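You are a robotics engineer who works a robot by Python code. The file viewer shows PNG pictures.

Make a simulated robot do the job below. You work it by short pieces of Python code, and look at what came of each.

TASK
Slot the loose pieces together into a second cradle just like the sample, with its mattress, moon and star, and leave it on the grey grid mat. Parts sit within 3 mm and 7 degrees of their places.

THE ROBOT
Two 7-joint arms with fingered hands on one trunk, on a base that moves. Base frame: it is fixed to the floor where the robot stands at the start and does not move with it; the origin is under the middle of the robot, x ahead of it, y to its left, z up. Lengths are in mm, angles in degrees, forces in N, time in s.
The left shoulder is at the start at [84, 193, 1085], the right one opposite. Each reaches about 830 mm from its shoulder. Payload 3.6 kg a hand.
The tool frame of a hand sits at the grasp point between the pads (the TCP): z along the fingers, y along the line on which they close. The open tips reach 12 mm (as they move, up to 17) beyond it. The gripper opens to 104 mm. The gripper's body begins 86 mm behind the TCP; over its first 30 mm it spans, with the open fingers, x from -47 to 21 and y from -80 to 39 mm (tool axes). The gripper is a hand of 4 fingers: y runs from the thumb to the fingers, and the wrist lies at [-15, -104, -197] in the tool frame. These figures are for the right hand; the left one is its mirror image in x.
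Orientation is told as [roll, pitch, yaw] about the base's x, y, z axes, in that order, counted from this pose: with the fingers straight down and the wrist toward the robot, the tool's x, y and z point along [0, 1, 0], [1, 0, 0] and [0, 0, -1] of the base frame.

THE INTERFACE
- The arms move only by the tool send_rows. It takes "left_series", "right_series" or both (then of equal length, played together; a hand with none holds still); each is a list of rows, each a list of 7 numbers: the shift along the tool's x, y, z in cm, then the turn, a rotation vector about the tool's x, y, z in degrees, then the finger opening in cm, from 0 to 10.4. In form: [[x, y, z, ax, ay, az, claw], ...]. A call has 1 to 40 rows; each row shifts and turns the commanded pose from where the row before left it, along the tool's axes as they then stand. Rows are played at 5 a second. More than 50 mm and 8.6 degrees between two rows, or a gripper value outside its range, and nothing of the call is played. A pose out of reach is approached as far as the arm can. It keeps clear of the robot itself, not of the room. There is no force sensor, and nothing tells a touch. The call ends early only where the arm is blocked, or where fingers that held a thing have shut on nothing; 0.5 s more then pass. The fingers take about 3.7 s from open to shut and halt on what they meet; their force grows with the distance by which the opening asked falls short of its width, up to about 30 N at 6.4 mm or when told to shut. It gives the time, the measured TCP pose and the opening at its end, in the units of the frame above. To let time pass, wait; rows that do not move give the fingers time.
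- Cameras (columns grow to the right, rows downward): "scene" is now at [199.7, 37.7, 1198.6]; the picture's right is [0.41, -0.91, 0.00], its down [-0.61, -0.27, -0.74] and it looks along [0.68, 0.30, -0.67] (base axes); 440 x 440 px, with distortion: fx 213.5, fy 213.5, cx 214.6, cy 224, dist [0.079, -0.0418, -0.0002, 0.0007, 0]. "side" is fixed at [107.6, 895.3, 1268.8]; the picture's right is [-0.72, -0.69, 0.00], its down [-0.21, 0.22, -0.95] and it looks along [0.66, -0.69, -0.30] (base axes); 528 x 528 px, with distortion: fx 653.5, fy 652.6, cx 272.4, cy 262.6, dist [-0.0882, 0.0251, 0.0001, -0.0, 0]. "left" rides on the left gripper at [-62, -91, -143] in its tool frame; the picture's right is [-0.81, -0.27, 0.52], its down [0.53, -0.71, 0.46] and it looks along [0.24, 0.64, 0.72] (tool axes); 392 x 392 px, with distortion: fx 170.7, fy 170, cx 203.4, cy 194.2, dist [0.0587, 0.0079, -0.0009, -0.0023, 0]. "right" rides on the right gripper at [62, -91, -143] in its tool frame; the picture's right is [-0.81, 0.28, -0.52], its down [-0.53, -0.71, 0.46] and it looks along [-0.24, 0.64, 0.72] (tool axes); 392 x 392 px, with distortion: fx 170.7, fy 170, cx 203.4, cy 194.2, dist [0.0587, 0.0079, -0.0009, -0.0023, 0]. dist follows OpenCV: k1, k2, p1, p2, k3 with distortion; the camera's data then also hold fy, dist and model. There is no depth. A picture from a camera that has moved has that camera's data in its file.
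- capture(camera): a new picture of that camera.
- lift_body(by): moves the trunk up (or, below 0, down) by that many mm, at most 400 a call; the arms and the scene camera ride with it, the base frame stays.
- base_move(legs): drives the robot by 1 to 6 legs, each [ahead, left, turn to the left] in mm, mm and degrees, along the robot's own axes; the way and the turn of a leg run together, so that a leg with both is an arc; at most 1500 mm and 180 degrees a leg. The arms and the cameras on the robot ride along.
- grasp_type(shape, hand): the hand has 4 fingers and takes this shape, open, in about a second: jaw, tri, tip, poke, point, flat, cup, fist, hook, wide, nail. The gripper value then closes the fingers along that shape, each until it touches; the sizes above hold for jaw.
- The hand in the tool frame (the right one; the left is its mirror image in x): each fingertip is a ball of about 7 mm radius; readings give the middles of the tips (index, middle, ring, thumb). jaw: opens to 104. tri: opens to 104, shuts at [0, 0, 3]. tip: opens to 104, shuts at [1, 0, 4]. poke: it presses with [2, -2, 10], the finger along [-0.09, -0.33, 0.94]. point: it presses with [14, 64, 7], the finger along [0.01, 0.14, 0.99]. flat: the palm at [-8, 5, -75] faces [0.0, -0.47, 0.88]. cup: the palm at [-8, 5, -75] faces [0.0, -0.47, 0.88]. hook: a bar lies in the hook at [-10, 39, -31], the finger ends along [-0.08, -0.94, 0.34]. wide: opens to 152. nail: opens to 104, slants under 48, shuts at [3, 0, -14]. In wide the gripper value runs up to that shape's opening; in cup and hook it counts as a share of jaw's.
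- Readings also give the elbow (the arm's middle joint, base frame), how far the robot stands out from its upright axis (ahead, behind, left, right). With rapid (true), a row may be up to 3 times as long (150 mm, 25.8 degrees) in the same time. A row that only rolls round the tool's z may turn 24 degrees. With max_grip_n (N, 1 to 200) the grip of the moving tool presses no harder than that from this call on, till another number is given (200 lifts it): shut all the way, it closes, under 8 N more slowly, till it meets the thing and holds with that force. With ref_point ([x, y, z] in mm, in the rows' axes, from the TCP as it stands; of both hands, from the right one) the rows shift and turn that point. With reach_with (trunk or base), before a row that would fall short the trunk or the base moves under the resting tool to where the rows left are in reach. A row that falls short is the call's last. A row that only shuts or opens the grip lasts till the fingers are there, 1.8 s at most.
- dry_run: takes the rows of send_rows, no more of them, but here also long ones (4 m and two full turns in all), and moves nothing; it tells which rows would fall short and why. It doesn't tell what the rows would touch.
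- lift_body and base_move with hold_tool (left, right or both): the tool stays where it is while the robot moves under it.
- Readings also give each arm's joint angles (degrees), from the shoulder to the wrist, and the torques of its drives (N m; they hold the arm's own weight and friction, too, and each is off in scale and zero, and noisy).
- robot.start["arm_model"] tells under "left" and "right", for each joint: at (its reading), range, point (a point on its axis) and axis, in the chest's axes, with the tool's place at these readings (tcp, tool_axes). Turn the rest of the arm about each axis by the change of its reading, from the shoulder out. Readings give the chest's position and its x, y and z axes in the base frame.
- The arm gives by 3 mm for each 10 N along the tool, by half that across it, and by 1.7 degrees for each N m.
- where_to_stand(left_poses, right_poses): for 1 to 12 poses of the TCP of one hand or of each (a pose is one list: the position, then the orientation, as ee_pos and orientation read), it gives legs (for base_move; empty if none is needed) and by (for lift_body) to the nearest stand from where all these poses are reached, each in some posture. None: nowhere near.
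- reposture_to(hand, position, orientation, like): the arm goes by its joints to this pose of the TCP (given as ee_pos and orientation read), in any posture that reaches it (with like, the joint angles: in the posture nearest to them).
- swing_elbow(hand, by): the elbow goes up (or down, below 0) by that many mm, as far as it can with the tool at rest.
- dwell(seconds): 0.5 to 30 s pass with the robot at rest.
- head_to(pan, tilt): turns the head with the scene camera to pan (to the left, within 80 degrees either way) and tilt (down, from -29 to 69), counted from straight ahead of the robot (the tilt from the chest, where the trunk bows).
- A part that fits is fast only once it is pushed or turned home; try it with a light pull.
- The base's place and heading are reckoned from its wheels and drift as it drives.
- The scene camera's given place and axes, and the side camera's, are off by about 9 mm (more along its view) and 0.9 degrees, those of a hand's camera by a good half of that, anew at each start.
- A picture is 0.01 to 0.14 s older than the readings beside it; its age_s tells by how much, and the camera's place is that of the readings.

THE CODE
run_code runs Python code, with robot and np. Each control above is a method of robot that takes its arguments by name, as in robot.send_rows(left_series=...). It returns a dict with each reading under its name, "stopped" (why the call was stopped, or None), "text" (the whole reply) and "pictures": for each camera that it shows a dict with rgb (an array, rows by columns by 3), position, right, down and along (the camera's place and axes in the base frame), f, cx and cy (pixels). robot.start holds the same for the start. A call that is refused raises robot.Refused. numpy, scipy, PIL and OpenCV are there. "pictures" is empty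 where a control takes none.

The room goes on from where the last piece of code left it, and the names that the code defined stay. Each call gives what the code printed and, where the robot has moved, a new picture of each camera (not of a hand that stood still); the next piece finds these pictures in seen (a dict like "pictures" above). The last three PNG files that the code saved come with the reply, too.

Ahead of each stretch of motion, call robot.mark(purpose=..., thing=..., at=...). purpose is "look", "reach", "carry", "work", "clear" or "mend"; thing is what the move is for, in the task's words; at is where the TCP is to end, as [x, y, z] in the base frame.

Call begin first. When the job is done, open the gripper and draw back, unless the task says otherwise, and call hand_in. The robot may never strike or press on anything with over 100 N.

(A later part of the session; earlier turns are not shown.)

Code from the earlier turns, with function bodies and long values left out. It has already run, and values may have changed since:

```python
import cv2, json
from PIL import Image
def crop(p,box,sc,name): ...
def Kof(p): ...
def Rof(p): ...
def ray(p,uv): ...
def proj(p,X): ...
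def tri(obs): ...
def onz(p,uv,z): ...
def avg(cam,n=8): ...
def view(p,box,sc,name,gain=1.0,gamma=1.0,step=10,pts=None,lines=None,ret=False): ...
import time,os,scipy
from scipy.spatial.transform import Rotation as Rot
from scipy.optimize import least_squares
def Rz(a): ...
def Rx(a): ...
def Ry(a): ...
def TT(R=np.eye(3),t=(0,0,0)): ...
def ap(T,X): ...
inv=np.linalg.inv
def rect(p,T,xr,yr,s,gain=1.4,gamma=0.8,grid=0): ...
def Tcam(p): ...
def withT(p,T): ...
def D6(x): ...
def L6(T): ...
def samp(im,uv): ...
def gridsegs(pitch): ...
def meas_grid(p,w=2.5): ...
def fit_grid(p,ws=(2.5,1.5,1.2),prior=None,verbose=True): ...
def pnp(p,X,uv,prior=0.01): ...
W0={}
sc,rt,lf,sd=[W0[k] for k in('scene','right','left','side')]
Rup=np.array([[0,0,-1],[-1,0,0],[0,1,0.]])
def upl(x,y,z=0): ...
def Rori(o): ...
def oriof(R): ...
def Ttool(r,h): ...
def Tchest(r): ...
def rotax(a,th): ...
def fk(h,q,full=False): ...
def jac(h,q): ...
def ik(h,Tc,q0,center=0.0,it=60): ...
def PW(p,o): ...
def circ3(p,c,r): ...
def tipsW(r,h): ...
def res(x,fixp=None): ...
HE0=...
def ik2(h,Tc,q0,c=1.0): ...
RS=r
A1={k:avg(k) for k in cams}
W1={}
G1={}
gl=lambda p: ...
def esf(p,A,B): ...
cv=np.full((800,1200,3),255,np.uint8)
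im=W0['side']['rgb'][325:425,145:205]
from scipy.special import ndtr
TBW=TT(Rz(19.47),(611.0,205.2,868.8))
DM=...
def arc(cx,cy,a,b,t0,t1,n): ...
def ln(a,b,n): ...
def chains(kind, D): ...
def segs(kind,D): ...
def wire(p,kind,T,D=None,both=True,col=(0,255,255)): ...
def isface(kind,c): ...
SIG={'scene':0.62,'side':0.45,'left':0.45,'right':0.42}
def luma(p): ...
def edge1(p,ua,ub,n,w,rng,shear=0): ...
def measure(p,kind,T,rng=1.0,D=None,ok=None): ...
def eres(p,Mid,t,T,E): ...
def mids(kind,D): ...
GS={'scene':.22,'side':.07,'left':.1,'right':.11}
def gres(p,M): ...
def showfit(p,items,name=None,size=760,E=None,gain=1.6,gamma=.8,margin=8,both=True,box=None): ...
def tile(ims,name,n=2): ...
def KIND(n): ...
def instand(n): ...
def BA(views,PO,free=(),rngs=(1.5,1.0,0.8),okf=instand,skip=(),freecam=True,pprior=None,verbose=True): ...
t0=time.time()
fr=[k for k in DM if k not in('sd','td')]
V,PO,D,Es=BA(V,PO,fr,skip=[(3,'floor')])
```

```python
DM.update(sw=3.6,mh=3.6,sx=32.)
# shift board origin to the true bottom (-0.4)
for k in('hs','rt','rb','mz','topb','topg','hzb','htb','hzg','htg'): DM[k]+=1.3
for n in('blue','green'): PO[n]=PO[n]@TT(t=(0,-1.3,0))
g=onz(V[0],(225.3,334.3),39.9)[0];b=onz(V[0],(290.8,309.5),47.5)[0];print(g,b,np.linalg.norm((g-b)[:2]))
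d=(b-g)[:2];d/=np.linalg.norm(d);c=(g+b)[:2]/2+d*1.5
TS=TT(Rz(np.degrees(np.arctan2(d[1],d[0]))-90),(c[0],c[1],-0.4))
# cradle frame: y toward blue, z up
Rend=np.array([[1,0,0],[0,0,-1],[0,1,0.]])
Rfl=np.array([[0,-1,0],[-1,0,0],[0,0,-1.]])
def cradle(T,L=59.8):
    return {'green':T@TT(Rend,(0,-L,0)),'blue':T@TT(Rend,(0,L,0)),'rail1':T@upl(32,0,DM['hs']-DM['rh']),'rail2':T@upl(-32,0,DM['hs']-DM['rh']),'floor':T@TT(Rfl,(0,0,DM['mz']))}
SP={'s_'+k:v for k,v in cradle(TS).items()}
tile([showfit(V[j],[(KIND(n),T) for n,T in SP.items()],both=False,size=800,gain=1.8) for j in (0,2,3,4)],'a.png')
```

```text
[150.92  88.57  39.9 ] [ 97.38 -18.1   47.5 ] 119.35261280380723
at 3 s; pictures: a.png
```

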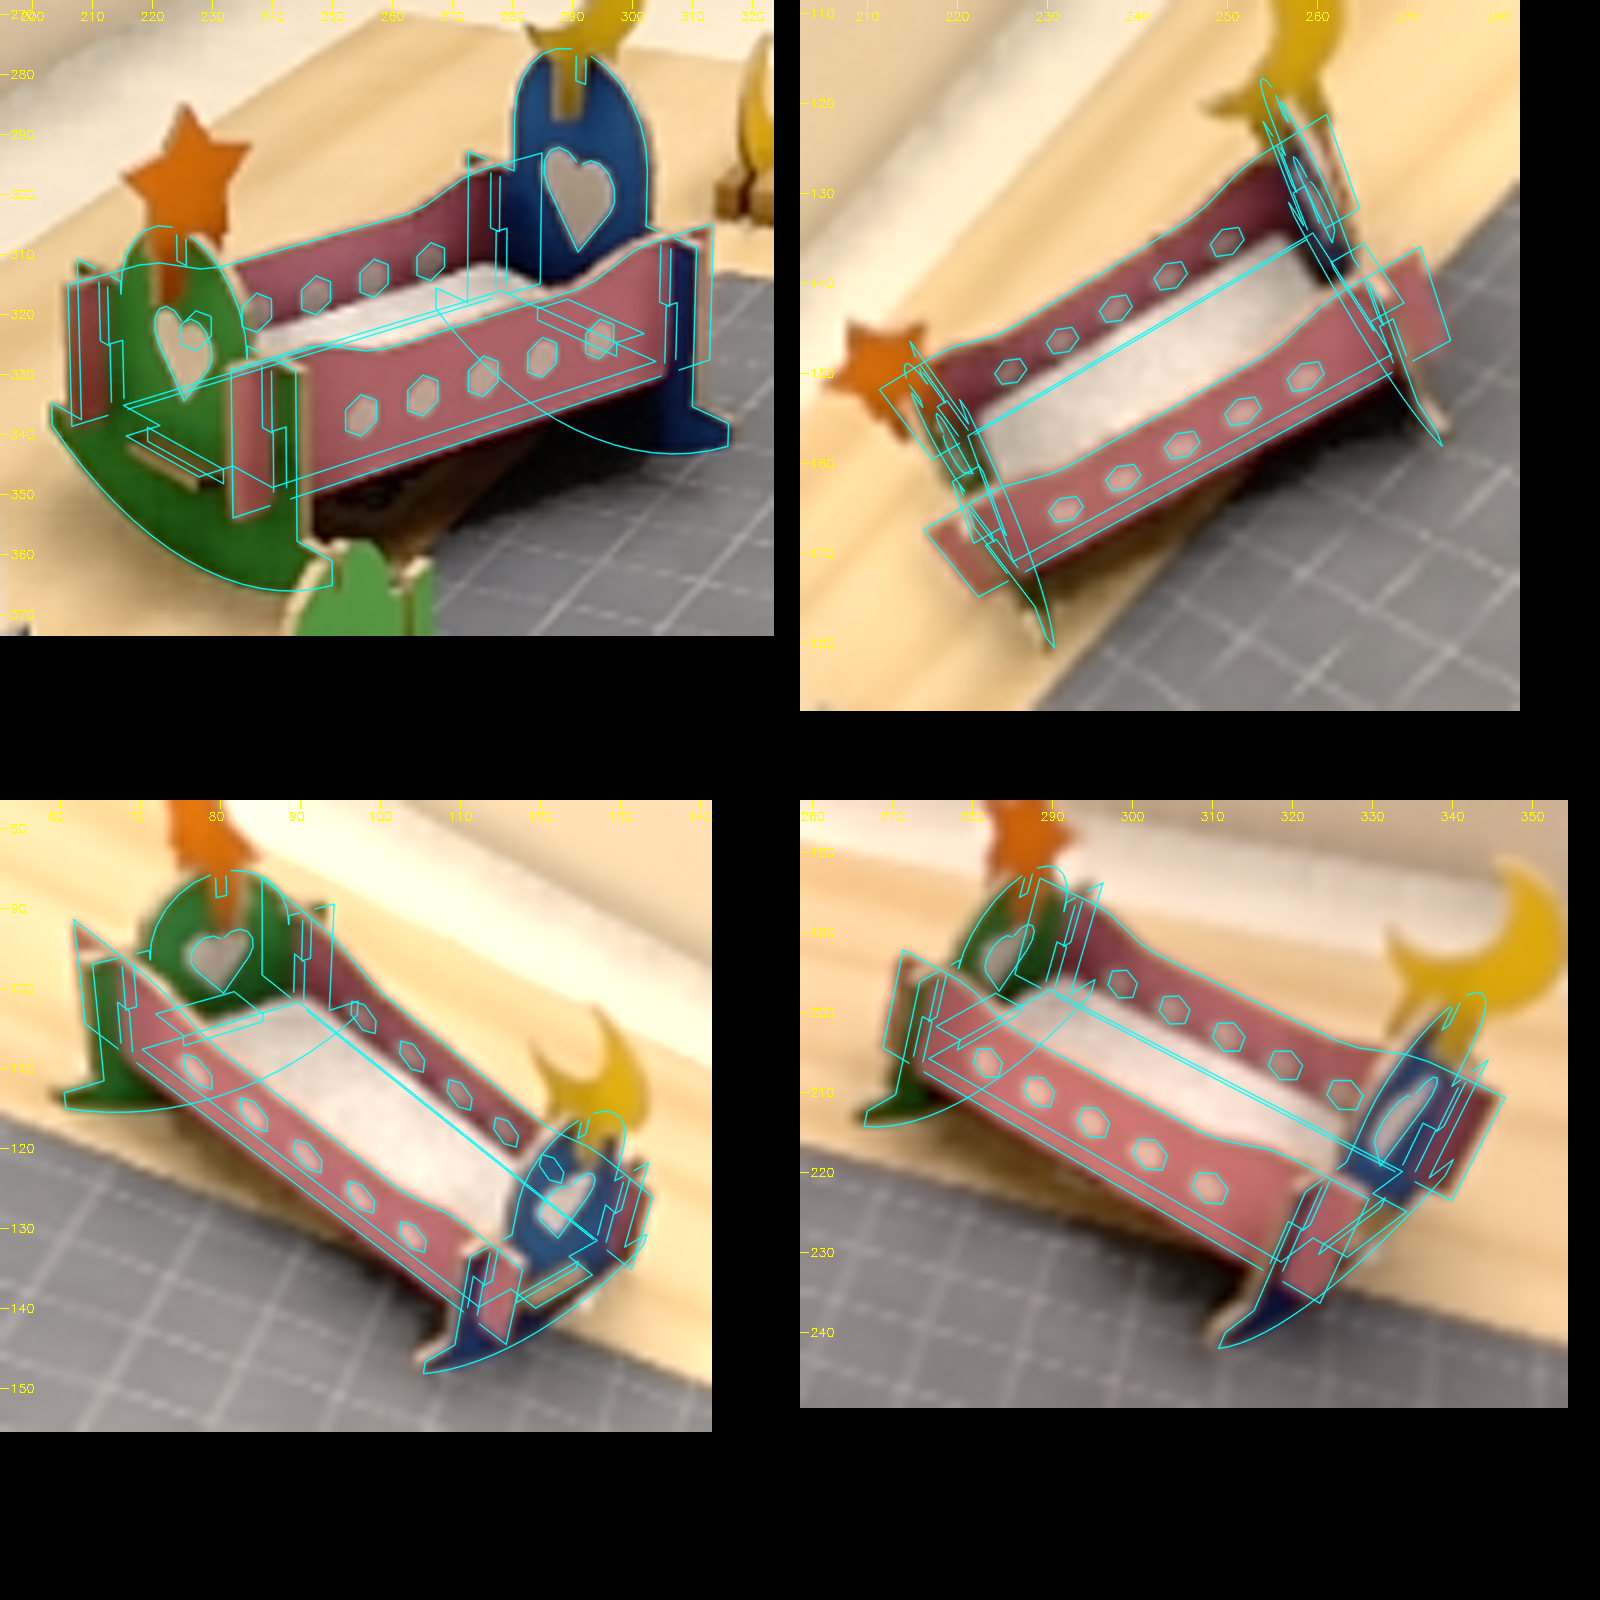

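```python
def outline(kind,D=None):
    D=D or DM
    L=[c for c in chains(kind,D)]
    if kind in('moon','star'): return np.vstack([c for c,t,n in L]).astype(np.float32)
    n={'blue':12,'green':12,'floor':7,'rail':9}[kind];h=np.vstack([c for c,t,_ in L[:n]])
    return np.vstack([h,(h*[-1,1])[::-1]]).astype(np.float32)
def hidden(X,cam,others,mg=1.5):
    for ol,Ti in others:
        a=ap(Ti,X);c=ap(Ti,cam)
        for z in(-1.5,1.5):
            s=(z-a[2])/(c[2]-a[2])
            if 0<s<1:
                q=a+s*(c-a)
                if cv2.pointPolygonTest(ol,(float(q[0]),float(q[1])),True)>-mg: return True
    return False
def BA(views,PO,free=(),rngs=(1.5,1.0,0.8),okf=None,skip=(),freecam=False,fixed={},verbose=True,prior=(5,5),extra=None):
    views=list(views);PO=dict(PO);P00=dict(PO);names=list(PO);D=dict(DM);free=list(free)
    for rng in rngs:
        Gs=[meas_grid(p,1.2) if freecam else [] for p in views];Es={}
        for n in names:
            oth=[(outline(KIND(m),D),inv(T)) for m,T in {**fixed,**PO}.items() if m!=n];o1=okf(n) if okf else None
            for j,p in enumerate(views):
                if (j,n) in skip: continue
                E=measure(p,KIND(n),PO[n],rng,D,lambda m,tg,u,X:(o1 is None or o1(m,tg,u,X)) and tg not in NOTAG and not hidden(X,p['position'],oth))
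                if len(E)>2: Es[j,n]=E
        nv=len(views)*6*freecam;nn=len(names)*6
        def unpack(x):
            V=[withT(p,D6(x[6*j:6*j+6])@Tcam(p)) for j,p in enumerate(views)] if freecam else views
            Q={n:PO[n]@D6(x[nv+6*i:nv+6*i+6]) for i,n in enumerate(names)}
            d=dict(D);d.update({k:D[k]+x[nv+nn+i] for i,k in enumerate(free)});return V,Q,d
        cache={};pr=np.repeat(prior,3)
        def f(x):
            V,Q,d=unpack(x);key=x[nv+nn:].tobytes()
            if key not in cache: cache[key]={k:mids(k,d) for k in set(map(KIND,names))}
            Md=cache[key]
            return np.concatenate([gres(V[j],G) for j,G in enumerate(Gs) if len(G)]+[eres(V[j],Md[KIND(n)],d['t'],Q[n],E) for (j,n),E in Es.items()]+[x[:nv]/5,x[nv+nn:]/5]+[L6(inv(P00[n])@Q[n])/pr for n in names]+([extra(Q)] if extra else []))
        r=least_squares(f,np.zeros(nv+nn+len(free)),loss='cauchy',f_scale=1.5,max_nfev=15)
        views,PO,D=unpack(r.x)
    Cv=np.linalg.pinv(r.jac.T@r.jac);sdv=np.sqrt(np.diag(Cv));BA.cov=Cv[nv:nv+nn,nv:nv+nn]
    if verbose:
        print('n',len(r.fun),'med',np.median(np.abs(r.fun)).round(2))
        for i,n in enumerate(names): print(n,PO[n][:3,3],'sd',sdv[nv+6*i:nv+6*i+6],[(len(Es[j,n]),round(float(np.median(np.abs(eres(views[j],mids(KIND(n),D),D['t'],PO[n],Es[j,n])))),1)) if (j,n) in Es else 0 for j in range(len(views))])
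        if free: print({k:(round(float(D[k]),2),round(float(sdv[nv+nn+i]),2)) for i,k in enumerate(free)})
    return views,PO,D,Es
NOTAG=('slot','mort')
fl=SP.pop('s_floor')
fr=[k for k in DM if k not in('sd','td','sw','sx','mw','mz','mh','rs')]
V,PA,D,Es=BA(V,{**PO,**SP},fr,okf=instand,skip=[(3,'floor')],freecam=True,fixed={'s_floor':fl},rngs=(1,.8))
DM.update(D)
for n in SP: print(n,L6(inv(cradle(TS)[n[2:]])@PA[n]))
Tp=TS@upl(0,0)
tile([rect(V[j],Tp,(x-35,x+35),(z,z+70),7,1.6,grid=5) for x,z in ((-60,75),(60,55)) for j in (0,4,1)],'a.png',3)
tile([rect(V[j],upl(x,-222),(-70,70),(-10,60),5,1.6,grid=10) for x in (106.3,) for j in (1,2,3,4)],'b.png',2)
tile([view(V[0],(55,365,165,430),7,'',1.5,.8,ret=True),view(V[6],(220,105,330,170),7,'',1.5,.8,ret=True)],'c.png',1)
```

```text
n 2586 med 0.47
blue [147.92 225.01  -0.63] sd [0.16 0.2  0.14 0.1  0.07 0.12] [(52, 0.6), (37, 0.7), (3, 0.1), (12, 0.8), (38, 0.6), (40, 0.5), (41, 0.6)]
green [ 47.85 224.8   -0.26] sd [0.17 0.18 0.12 0.11 0.07 0.18] [(47, 0.7), (29, 0.6), (27, 0.7), (3, 1.0), (33, 0.7), (36, 0.6), (34, 0.4)]
floor [-52.06 224.79  29.1 ] sd [0.1  0.15 0.08 0.13 0.05 0.11] [(40, 0.4), (26, 0.4), (23, 0.2), 0, (27, 0.4), (26, 0.2), (21, 0.2)]
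railA [  22.76 -221.51    0.02] sd [0.21 0.23 0.2  0.38 0.08 0.17] [(24, 0.5), (48, 0.5), (32, 0.4), (28, 0.5), (13, 0.3), 0, 0]
railB [ -52.1  -221.73   -0.37] sd [0.22 0.25 0.18 0.34 0.07 0.18] [(20, 0.4), (48, 0.4), (5, 0.4), (21, 0.7), (8, 0.8), (8, 0.8), 0]
s_green [149.58  88.8   -0.23] sd [0.25 0.14 0.11 0.11 0.1  0.24] [(42, 0.5), (10, 1.0), 0, (22, 0.6), (17, 0.7), (6, 0.4), (10, 0.6)]
s_blue [ 96.51 -18.53  -0.6 ] sd [0.3  0.19 0.19 0.15 0.18 0.26] [(43, 0.4), (17, 1.1), 0, (22, 0.5), (15, 0.8), 0, 0]
s_rail1 [94.04 49.3  25.81] sd [0.07 0.1  0.13 0.41 0.13 0.11] [(62, 0.4), (57, 0.4), (64, 0.4), (53, 0.5), (60, 0.5), (40, 0.3), (31, 0.6)]
s_rail2 [151.81  20.99  26.03] sd [0.14 0.22 0.33 0.87 0.25 0.23] [(28, 0.5), (20, 0.4), (29, 0.4), (22, 0.4), (35, 0.5), (21, 0.3), (19, 0.2)]
{'t': (3.14, 0.05), 'hw': (42.78, 0.05), 'hs': (62.07, 0.21), 'aw': (24.75, 0.08), 'rw': (55.77, 0.2), 'rt': (21.09, 0.2), 'rb': (15.56, 0.27), 'topb': (100.55, 0.26), 'abb': (23.89, 0.64), 'topg': (82.03, 0.25), 'abg': (22.86, 0.63), 'hzb': (66.57, 0.2), 'hrb': (7.23, 0.1), 'hxb': (6.11, 0.12), 'htb': (48.18, 0.29), 'hzg': (55.42, 0.17), 'hrg': (6.32, 0.11), 'hxg': (5.01, 0.15), 'htg': (40.07, 0.25), 'fl': (58.25, 0.13), 'fw': (29.42, 0.15), 'tl': (9.58, 0.14), 'tw': (14.43, 0.2), 'rl': (72.02, 0.08), 'rh': (35.73, 0.22), 'rm': (29.66, 0.17), 'r1': (26.97, 1.02), 'r2': (50.88, 1.06), 'dx': (17.96, 0.03), 'dz': (15.08, 0.1), 'dr': (5.09, 0.04)}
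s_green [ 1.3   0.17  0.98 -0.11  0.41  0.01]
s_blue [ 0.59 -0.2   0.86 -0.21  0.61  0.21]
s_rail1 [ 0.57 -0.12 -1.22  1.21  0.38  0.02]
s_rail2 [ 1.18  0.09 -0.89 -1.2   0.52  0.05]
at 3 s; pictures: a.png, b.png, c.png
```

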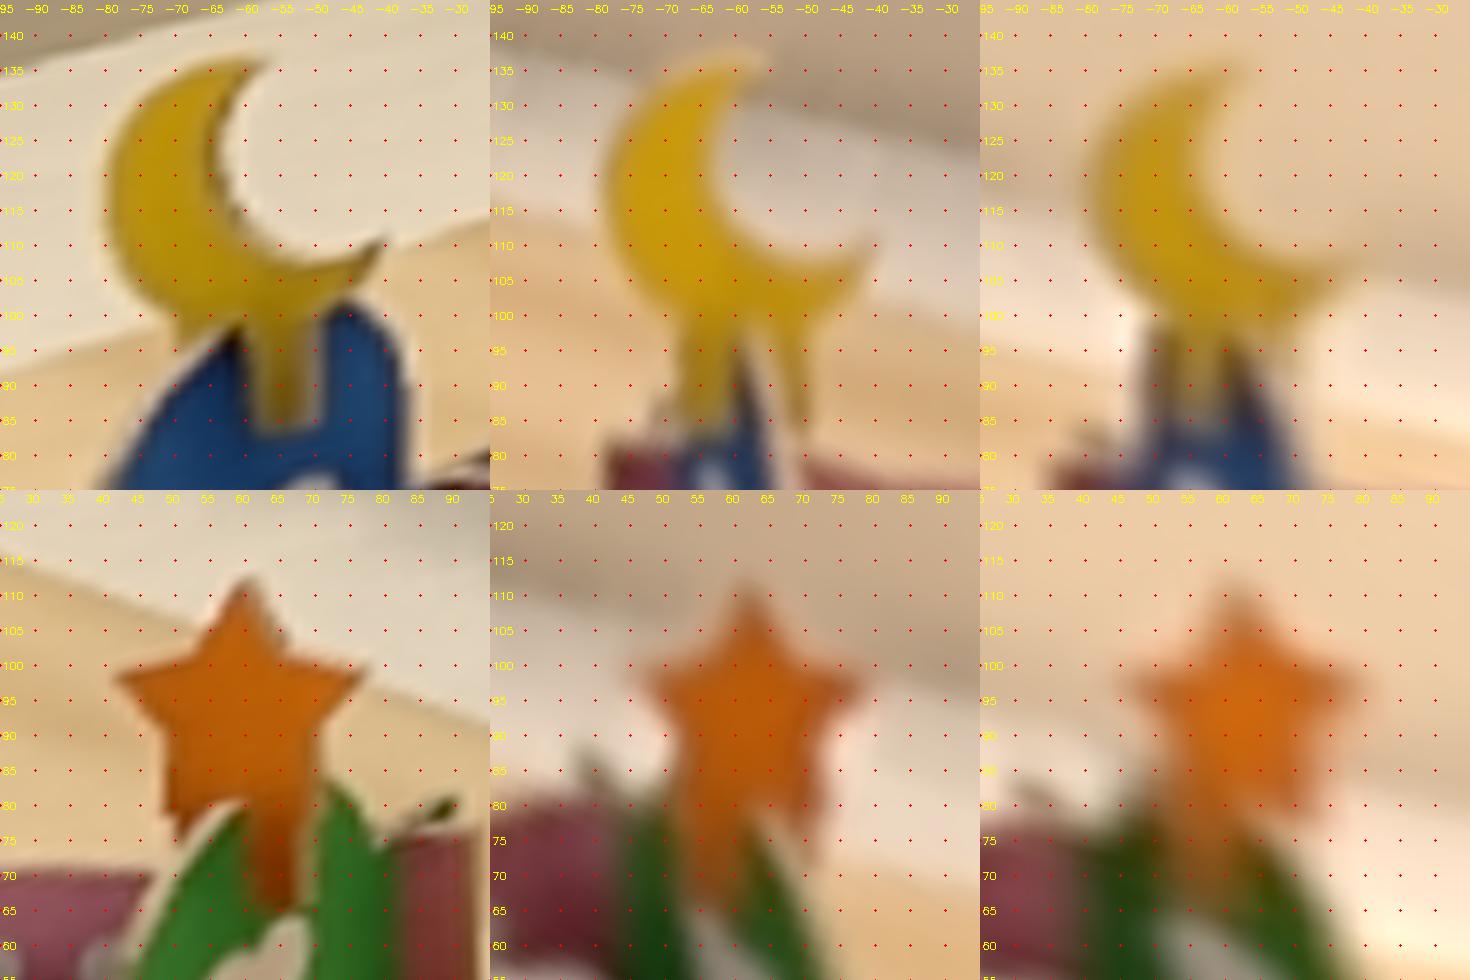

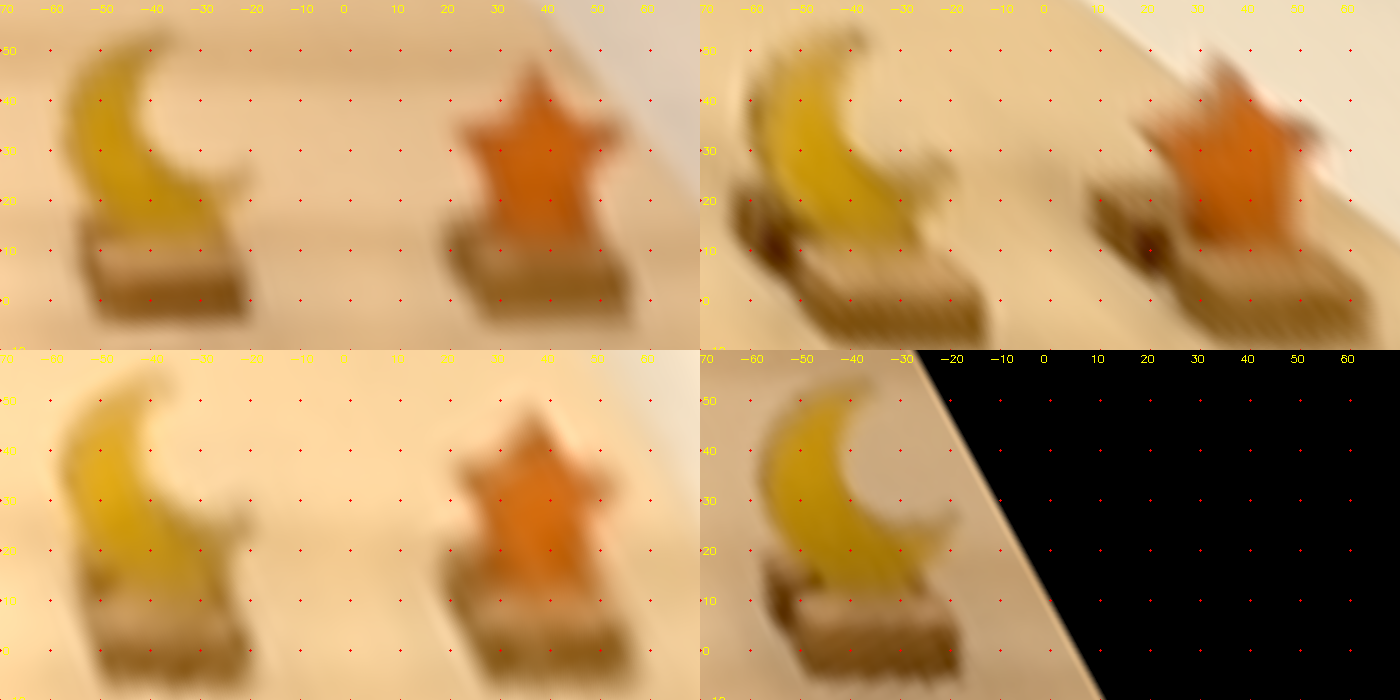

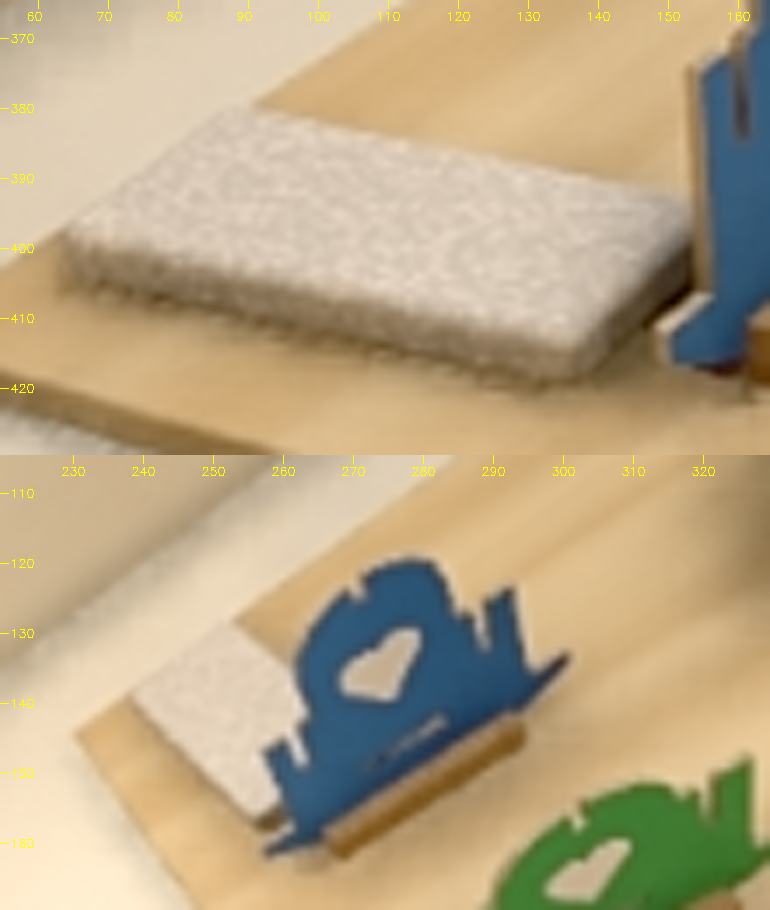

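```python
PO={n:PA[n] for n in PO};SP={n:PA[n] for n in SP}
print('mattress',onz(V[0],[(134.5,420),(62.5,406)],-0.4),onz(V[0],[(135,413),(62,398.5),(88,379.5),(155,393.5)],9.6))
from scipy.spatial.transform import Slerp
LOG=[dict(r=RS,p={'scene':V[4],'right':V[5],'left':V[6]},raw=A1)]
SIDE=Tcam(V[0]);CUR=RS
CMD={h:Ttool(RS,h) for h in('left','right')};GR={'left':104.,'right':104.}
def toolW(h,r=None): return inv(TBW)@Ttool(r or CUR,h)
def cmdW(h): return inv(TBW)@CMD[h]
def desc(T): return '%s %s'%(T[:3,3].round(2),oriof(T).round(2))
def path(T0,g0,wps,blend=25):
    # dense rounded polyline through waypoints (T,grip)
    Ts=[T0]+[w[0] for w in wps];gs=[g0]
    for w in wps: gs.append(gs[-1] if w[1] is None else w[1])
    Ls=[max(np.linalg.norm(b[:3,3]-a[:3,3]),5.2*np.linalg.norm(L6(inv(a)@b)[3:]),1e-3)*(w[2] if len(w)>2 else 1) for a,b,w in zip(Ts,Ts[1:],wps)]
    s=np.r_[0,np.cumsum(Ls)];u=np.linspace(0,s[-1],600)
    P=np.array([np.interp(u,s,[T[i,3] for T in Ts]) for i in range(3)]).T
    Q=Slerp(s,Rot.from_matrix([T[:3,:3] for T in Ts]))(np.clip(u,0,s[-1])).as_quat()
    for i in range(1,len(Q)):
        if Q[i]@Q[i-1]<0: Q[i]*=-1
    Z=np.c_[P,Q,np.interp(u,s,gs)]
    k=int(min(blend/s[-1]*600,280))
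    if k>1 and len(wps)>1:
        Zp=np.vstack([2*Z[0]-Z[k:0:-1],Z,2*Z[-1]-Z[-2:-k-2:-1]]);Z=scipy.ndimage.uniform_filter1d(Zp,2*k+1,axis=0)[k:-k]
    return Z,s[-1]
def prof(n):
    v=np.minimum(1,np.minimum(np.arange(n)+0.7,n-np.arange(n)-0.5)/3.0);return np.cumsum(v)/v.sum()
def sample(Z,fr):
    z=np.array([np.interp(fr*599,np.arange(600),Z[:,i]) for i in range(8)]).T
    return [(TT(Rot.from_quat(a[3:7]).as_matrix(),a[:3]),a[7]) for a in z]
def torows(T0,seq):
    rows=[]
    for T,g in seq:
        d=L6(inv(T0)@T);rows.append([float(v) for v in np.r_[d[:3]/10,d[3:],np.clip(g/10,0,10.4)]]);T0=T
    return rows
def plan(left=None,right=None,step=35,n=None,blend=25):
    Pp={h:path(cmdW(h),GR[h],w,blend) for h,w in(('left',left),('right',right)) if w}
    if n is None:
        Lm=max(v[1] for v in Pp.values());n=1
        while np.diff(np.r_[0,prof(n)]).max()*Lm>step: n+=1
    return {h:sample(v[0],prof(n)) for h,v in Pp.items()}
def dry(pl):
    r=robot.dry_run(**{h+'_series':torows(cmdW(h),s) for h,s in pl.items()});print(len(list(pl.values())[0]),'rows:',r['text']);return r
def status(r,hs=('left','right')):
    print('t',r['time'],'stopped',r['stopped'],'chest',r['chest position'],{k:r[k] for k in r if k not in RS and k!='pictures'},r.get('cut short'))
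    for h in hs: print(' ',h,desc(toolW(h,r)),'err',L6(inv(CMD[h])@Ttool(r,h)),'grip',r[h+'_grip_width'],'\n    q',r[h+'_joint angles'],'tq',r[h+'_joint torques'],'\n    tips',r[h+'_fingertips'])
def go(pl,quiet=False,**kw):
    global CUR
    r=robot.send_rows(**{h+'_series':torows(cmdW(h),s) for h,s in pl.items()},**kw);CUR=r
    for h,s in pl.items(): CMD[h]=TBW@s[-1][0];GR[h]=s[-1][1]
    if not quiet or r['stopped']: status(r,list(pl))
    return r
def mark(pu,th,T): robot.mark(purpose=pu,thing=th,at=[round(float(v),1) for v in (TBW@T)[:3,3]])
HE={k:D6(v) for k,v in HE0.items()}
def snap(cs=('scene','right','left','side'),n=4,fit=True):
    raw={k:avg(k,n) for k in cs};out={}
    for k in cs:
        if k=='side': out[k]=withT(raw[k],SIDE);continue
        p=withT(raw[k],inv(TBW)@Tcam(raw[k])@HE[k]);p['kin']=Tcam(p);p['ng']=0
        if fit:
            q,M=fit_grid(p,ws=(2,1.2),prior=np.array([.1,.1,.1,.4,.4,.4]))
            if q is not None: p=q;p['G']=M;p['ng']=len(M)
        out[k]=p
    LOG.append(dict(r=CUR,p=out,raw=raw));return out
Tpre=PW((-52,232.8,80),(0,0,0))
pl=plan(left=[(PW((-52,236,125),(0,0,0)),45),(Tpre,36)],blend=40);d=dry(pl)
```

```text
mattress [[173.96 274.06  -0.4 ]
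 [272.32 285.16  -0.4 ]] [[172.2  274.48   9.6 ]
 [272.37 284.54   9.6 ]
 [275.78 231.02   9.6 ]
 [177.23 225.07   9.6 ]]
10 rows: every row is in reach
left fingertips at the last pose, as now bent (base frame): [[542.0, 420.0, 945.0], [537.0, 437.0, 944.0], [532.0, 453.0, 948.0], [429.0, 387.0, 946.0]]
at 3 s; pictures: scene, side
```

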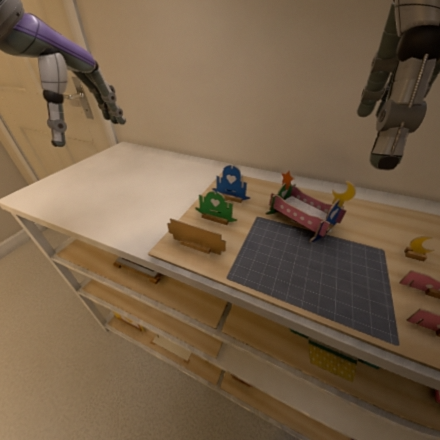

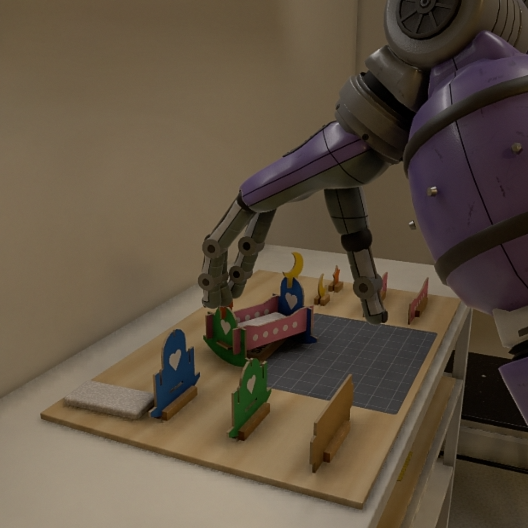

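```python
mark('reach','cradle floor',PW((-52,232.8,33),(0,0,0)))
r=go(pl)
Q=snap()
for k in('left','right','scene'): print(k,L6(Tcam(LOG[-1]['raw'][k])@HE[k]@inv(Tcam(Q[k]))))
tw=tipsW(CUR,'left')
def showtips(p,tw,size=540,R=45,gain=1.8,lines=[]):
    c=proj(p,tw).mean(0);o=np.zeros((size,size,3),np.uint8)
    im=view(p,(c[0]-R,c[1]-R,c[0]+R,c[1]+R),size//(2*R),'',gain,.75,lines=[circ3(p,t,7) for t in tw]+lines,ret=True)[:size,:size];o[:im.shape[0],:im.shape[1]]=im;return o
tile([showtips(Q[k],tw) for k in Q],'a.png')
```

```text
t 5.3 stopped None chest [175.4, 70.6, 1096.0] {"left joints allow a turn about the tool's z of": [220.0, -130.0]} None
  left [-52.04 232.33  79.1 ] [0.   0.   0.23] err [-0.47 -0.04  0.9   0.    0.   -0.23] grip 35.2 
    q [93.6, 61.1, -41.5, 133.5, 60.5, -97.6, 57.4] tq [11.14, 2.11, 6.53, 1.37, -0.73, 0.45, 0.12] 
    tips [[-6.5, 22.9, 4.3], [11.9, 26.6, 3.8], [28.1, 25.3, -0.1], [1.0, -21.2, 2.9]]
scene 151 med 0.104 corr [-0.27 -0.32  1.1   0.03 -0.1   0.07]
right 139 med 0.05 corr [ 0.26  0.41  0.12 -0.03  0.02 -0.  ]
left 57 med 0.041 corr [-1.41  1.88 -0.38  0.04  0.04  0.04]
left [612.93 203.94 868.61   0.01   0.01  19.54]
right [610.99 205.97 868.94   0.03  -0.01  19.49]
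scene [610.86 203.47 869.54  -0.12  -0.04  19.44]
at 5 s; pictures: scene, left, side, a.png
```

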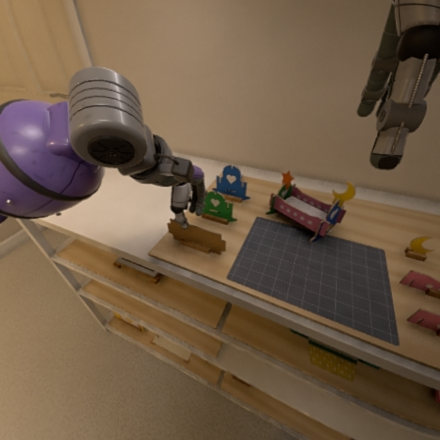

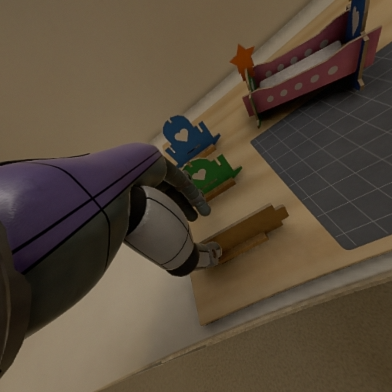

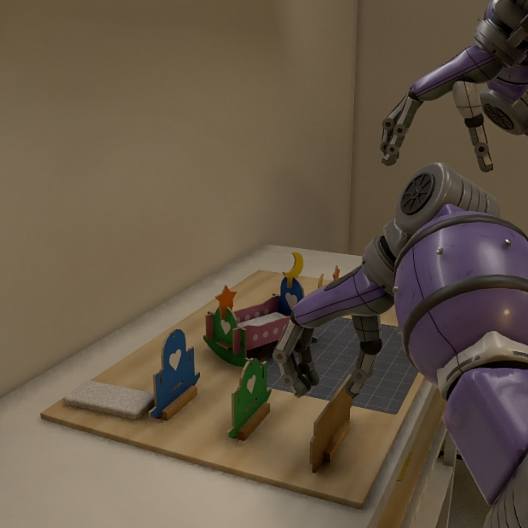

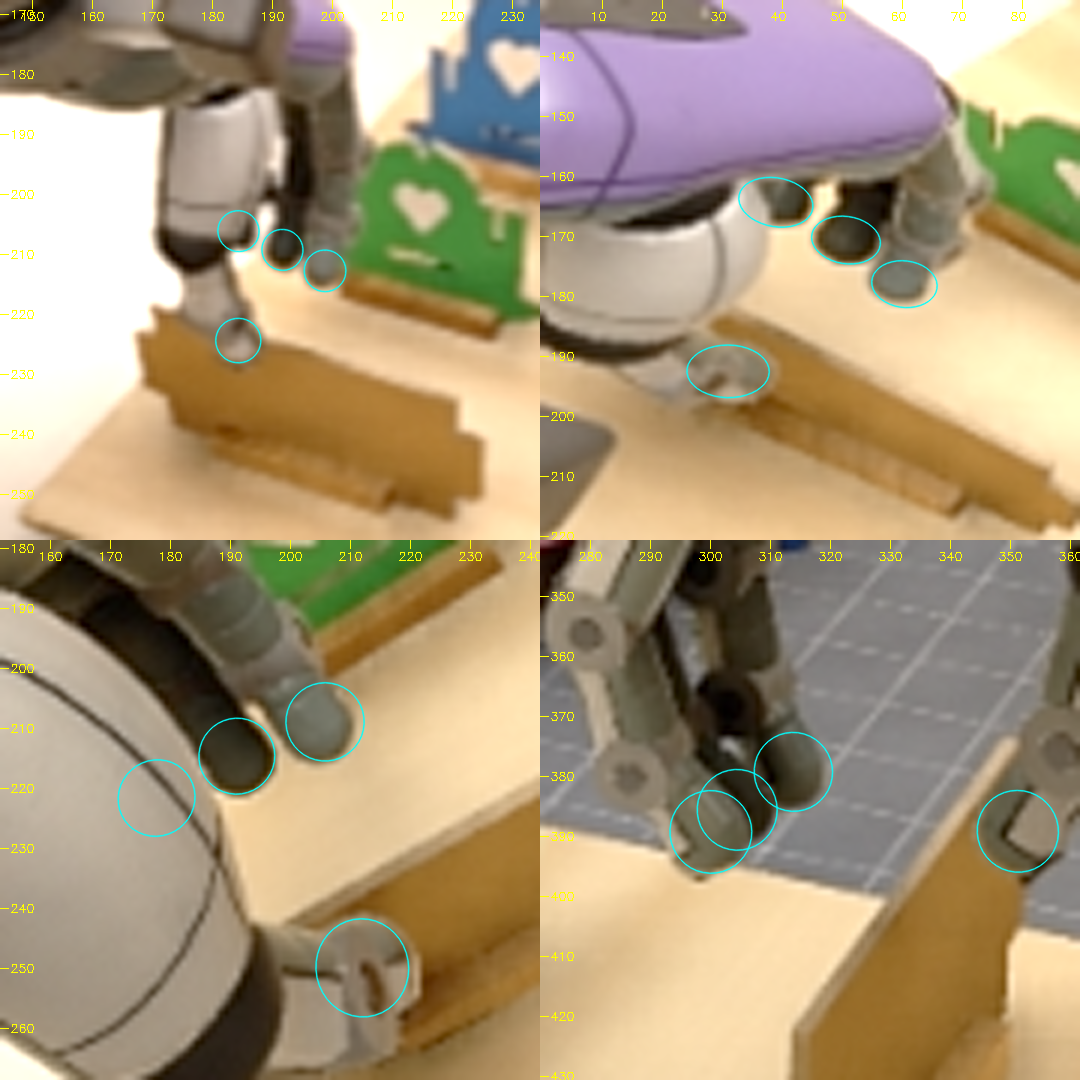

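```python
Tg=PW((-52,232.8,33.5),(0,0,0))
pl=plan(left=[(Tg,22)],step=20);pl['left']+=[(Tg,0)]
r=go(pl)
Q=snap()
def relW(T): 
    A=T@TT(Rup.T);return '%s %s'%(A[:3,3].round(2),Rot.from_matrix(A[:3,:3]).as_euler('xyz',degrees=True).round(2))
vs=list(Q.values())
_,F,_,Es=BA(vs,{'floor':PO['floor']},okf=instand,rngs=(2,1.2,.8));print(relW(F['floor']))
tile([showfit(p,[('floor',F['floor'])],E=Es.get((j,'floor')),size=700) for j,p in enumerate(vs)],'a.png')
```

```text
t 8.1 stopped None chest [175.4, 70.5, 1096.0] {"left joints allow a turn about the tool's z of": [230.0, -110.0]} None
  left [-52.75 231.52  33.7 ] [ 0.    0.   -0.07] err [-1.28 -0.75 -0.2   0.    0.    0.07] grip 0.1 
    q [86.0, 62.9, -44.0, 134.7, 53.5, -91.2, 58.1] tq [10.72, 4.48, 7.03, 2.14, -0.6, 0.3, 0.29] 
    tips [[-6.1, 6.1, 3.1], [9.8, 6.0, 2.8], [28.7, 4.7, 1.3], [-0.4, -5.8, 2.3]]
scene 151 med 0.101 corr [-0.11 -0.38  0.94  0.02 -0.12  0.08]
right 140 med 0.053 corr [ 0.15  0.55  0.12 -0.02  0.05 -0.  ]
left 54 med 0.036 corr [-1.69  2.05  0.06 -0.05  0.05 -0.03]
n 100 med 0.59
floor [-51.92 224.86  29.54] sd [0.05 0.18 0.1  0.12 0.09 0.14] [(23, 0.8), (14, 0.6), (29, 0.5), (28, 0.6)]
[-51.92 224.86  29.54] [-0.31  0.36  0.62]
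at 8 s; pictures: scene, left, side, a.png
```

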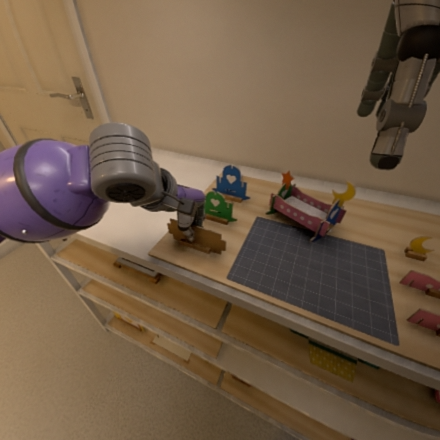

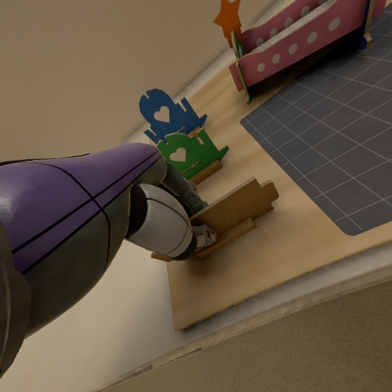

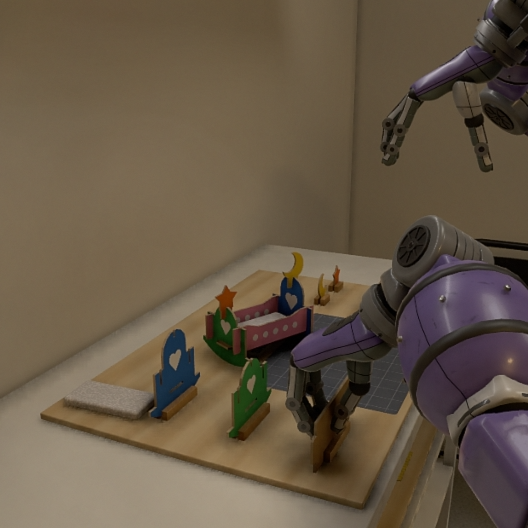

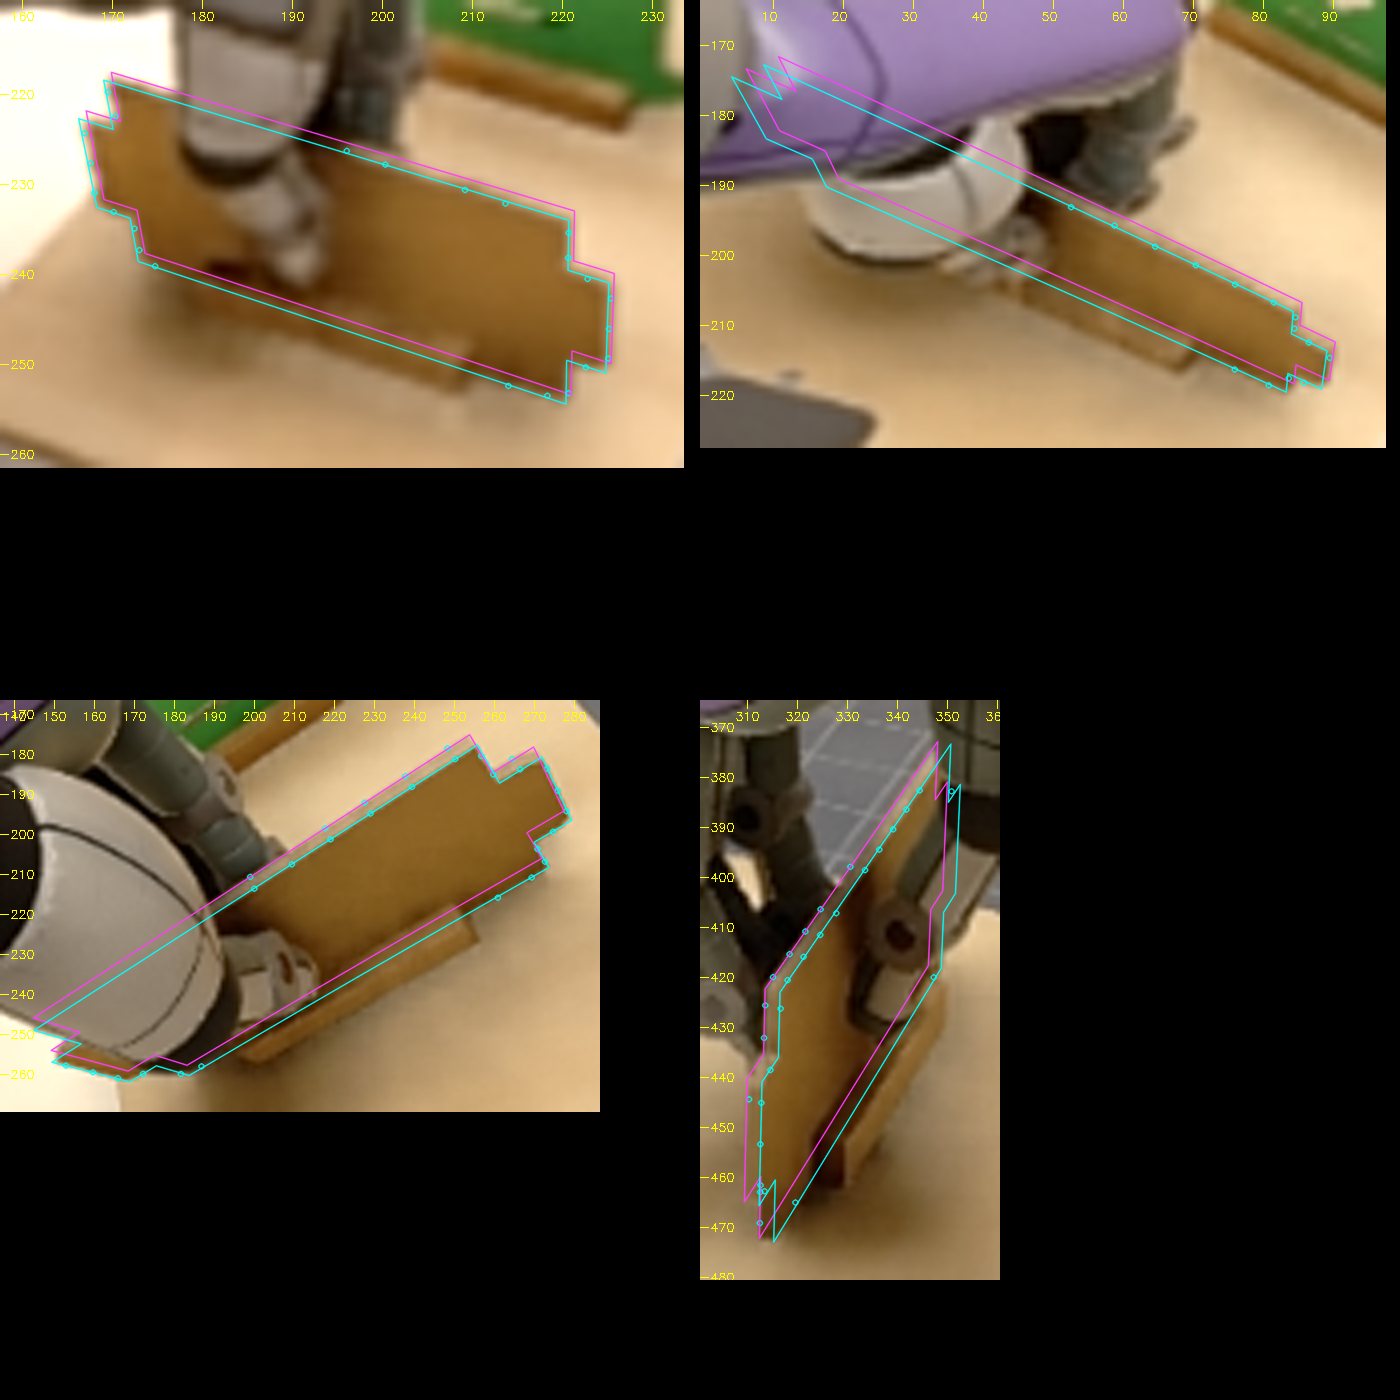

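```python
INH={'floor':inv(toolW('left'))@F['floor']};print(L6(INH['floor']))
TWC=inv(TBW)@Tchest(CUR)
def chk(h,T,q0,n=''):
    q,e,m,pts=ik2(h,inv(TWC)@T,np.array(q0,float));print('  ',h,n,q.round(0),'err %.1f margin %.0f'%(e,m),'elbow',ap(TWC,pts[3]).round(0),'wrist',ap(TWC,pts[5]).round(0));return q
qf=[130,0,-90,80,65,-85,70]
for roll,z in ((10,150),(20,135),(0,160)):
    TJ=TT(Ry(roll),(50,190,z));print(roll,z)
    chk('left',TJ@PW((-4,7,0),(0,-90,0)),[60,30,-60,130,-60,-60,70],'j1');chk('right',TJ@PW((0,-60,18),(0,0,90)),qf,'j1')
Twait=PW((-10,385,135),(0,-75,0))
chk('left',Twait,[60,30,-60,130,-60,-60,70],'wait')
q1=chk('right',PW((30,190,190),(0,0,0)),qf,'above');chk('right',PW((48,225,45),(0,0,0)),qf,'green');chk('right',PW((-35,-50,45),(0,0,90)),qf,'j2')
q0=np.array(CUR['right_joint angles'])
for s in np.linspace(0,1,9): print(desc(TWC@fk('right',q0+(q1-q0)*s)))
pl=plan(left=[(PW((-52,232.8,68),(0,0,0)),0,2),(PW((-35,300,115),(0,-30,0)),0),(Twait,0)],blend=25);d=dry(pl)
```

```text
[  -6.66    0.84    4.16   -1.12 -127.48  126.69]
10 150
   left j1 [ 50.  44. -32. 131. -58. -48.  86.] err 0.0 margin 13 elbow [-352.  417.   -3.] wrist [-166.  212.   82.]
   right j1 [135.  -5. -79.  31. 122. -88. -45.] err 0.1 margin 18 elbow [-137. -119.  285.] wrist [102.  25. 359.]
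20 135
   left j1 [ 51.  45. -31. 134. -40. -52.  72.] err 0.0 margin 10 elbow [-347.  420.    2.] wrist [-175.  212.  106.]
   right j1 [134. -13. -78.  12. 125. -96. -51.] err 13.0 margin 10 elbow [-147.  -76.  276.] wrist [121.  18. 331.]
0 160
   left j1 [ 49.  43. -34. 125. -79. -48. 101.] err 0.0 margin 19 elbow [-351.  411.   -8.] wrist [-151.  212.   56.]
   right j1 [135.   4. -76.  52. 113. -79. -38.] err 0.0 margin 27 elbow [-132. -165.  284.] wrist [ 65.  26. 375.]
   left wait [ 91.  97. -89. 129. -69. -60. 143.] err 0.0 margin 15 elbow [-450.  524.  223.] wrist [-228.  400.   85.]
   right above [146.  -9. -87.  67.  75. -90.  76.] err 0.0 margin 14 elbow [-159.  -97.  335.] wrist [-74. 175. 387.]
   right green [129. -15. -92.  63.  59. -82.  80.] err 0.1 margin 8 elbow [-145.  -66.  241.] wrist [-56. 210. 242.]
   right j2 [116.  45. -75. 103. 107. -69. -35.] err 0.0 margin 41 elbow [-199. -376.  192.] wrist [ -20. -154.  242.]
[-103.32   11.89  287.45] [-0.03  0.08  0.28]
[-172.46  130.26  284.78] [28.74 25.77  4.92]
[-229.96  220.67  349.22] [67.05 58.72 20.65]
[-217.32  279.95  442.56] [-176.82   66.62  115.68]
[-130.5   310.    500.18] [-129.08   27.31  139.3 ]
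[-16.51 312.02 481.5 ] [-101.14  -13.83  128.36]
[ 65.39 288.16 394.04] [-57.12 -39.98  88.19]
[ 80.38 244.42 280.51] [-10.33 -28.69  34.4 ]
[ 30.   189.98 189.99] [ 0.01 -0.    0.  ]
16 rows: left hand would fall short: row 8, 9 (row 8: joint 4 at its end (1 is at the shoulder); short by 8.0 mm and 3.0 degrees; another posture of the arm reaches the last pose; with reach_with the robot looks for a place from which the rows are in reach)
left fingertips at the last pose, as now bent (base frame): [[480.0, 560.0, 1007.0], [475.0, 575.0, 1008.0], [467.0, 592.0, 1008.0], [474.0, 564.0, 997.0]]
at 8 s; pictures: scene, side
```

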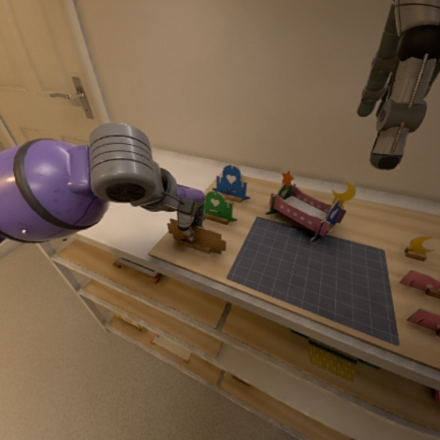

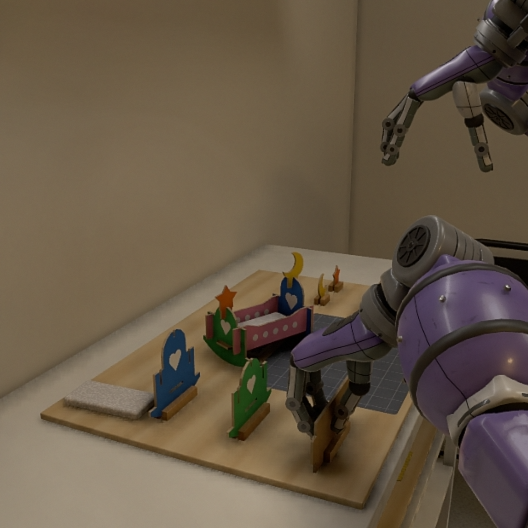

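```python
Twait=PW((25,385,185),(0,-85,0))
pl=plan(left=[(PW((-52,232.8,68),(0,0,0)),0,2),(PW((-10,315,135),(0,-25,0)),0),(Twait,0)],blend=25);d=dry(pl)
if 'every row' in d['text']:
    mark('carry','cradle floor',Twait);r=go(pl)
    Q=snap()
```

```text
18 rows: every row is in reach
left fingertips at the last pose, as now bent (base frame): [[512.0, 571.0, 1058.0], [507.0, 586.0, 1059.0], [498.0, 603.0, 1058.0], [508.0, 576.0, 1047.0]]
t 12.2 stopped None chest [175.4, 70.5, 1096.0] {"left joints allow a turn about the tool's z of": [160.0, -150.0]} None
  left [ 25.43 383.35 184.8 ] [  0.8  -84.9   -0.87] err [-1.65 -0.16  0.44  0.1  -0.07  0.08] grip 3.1 
    q [75.3, 91.1, -66.7, 122.2, -71.3, -62.0, 144.6] tq [7.73, 7.5, 7.69, 2.12, -0.43, -0.65, 0.06] 
    tips [[-8.5, 5.4, 5.4], [10.6, 4.2, 3.9], [27.5, 3.3, -0.7], [-0.1, -2.4, -2.4]]
scene 150 med 0.101 corr [-0.21 -0.3   0.97  0.03 -0.11  0.07]
right 139 med 0.052 corr [ 0.27  0.51  0.14 -0.03  0.03  0.  ]
at 12 s; pictures: scene, left, side
```

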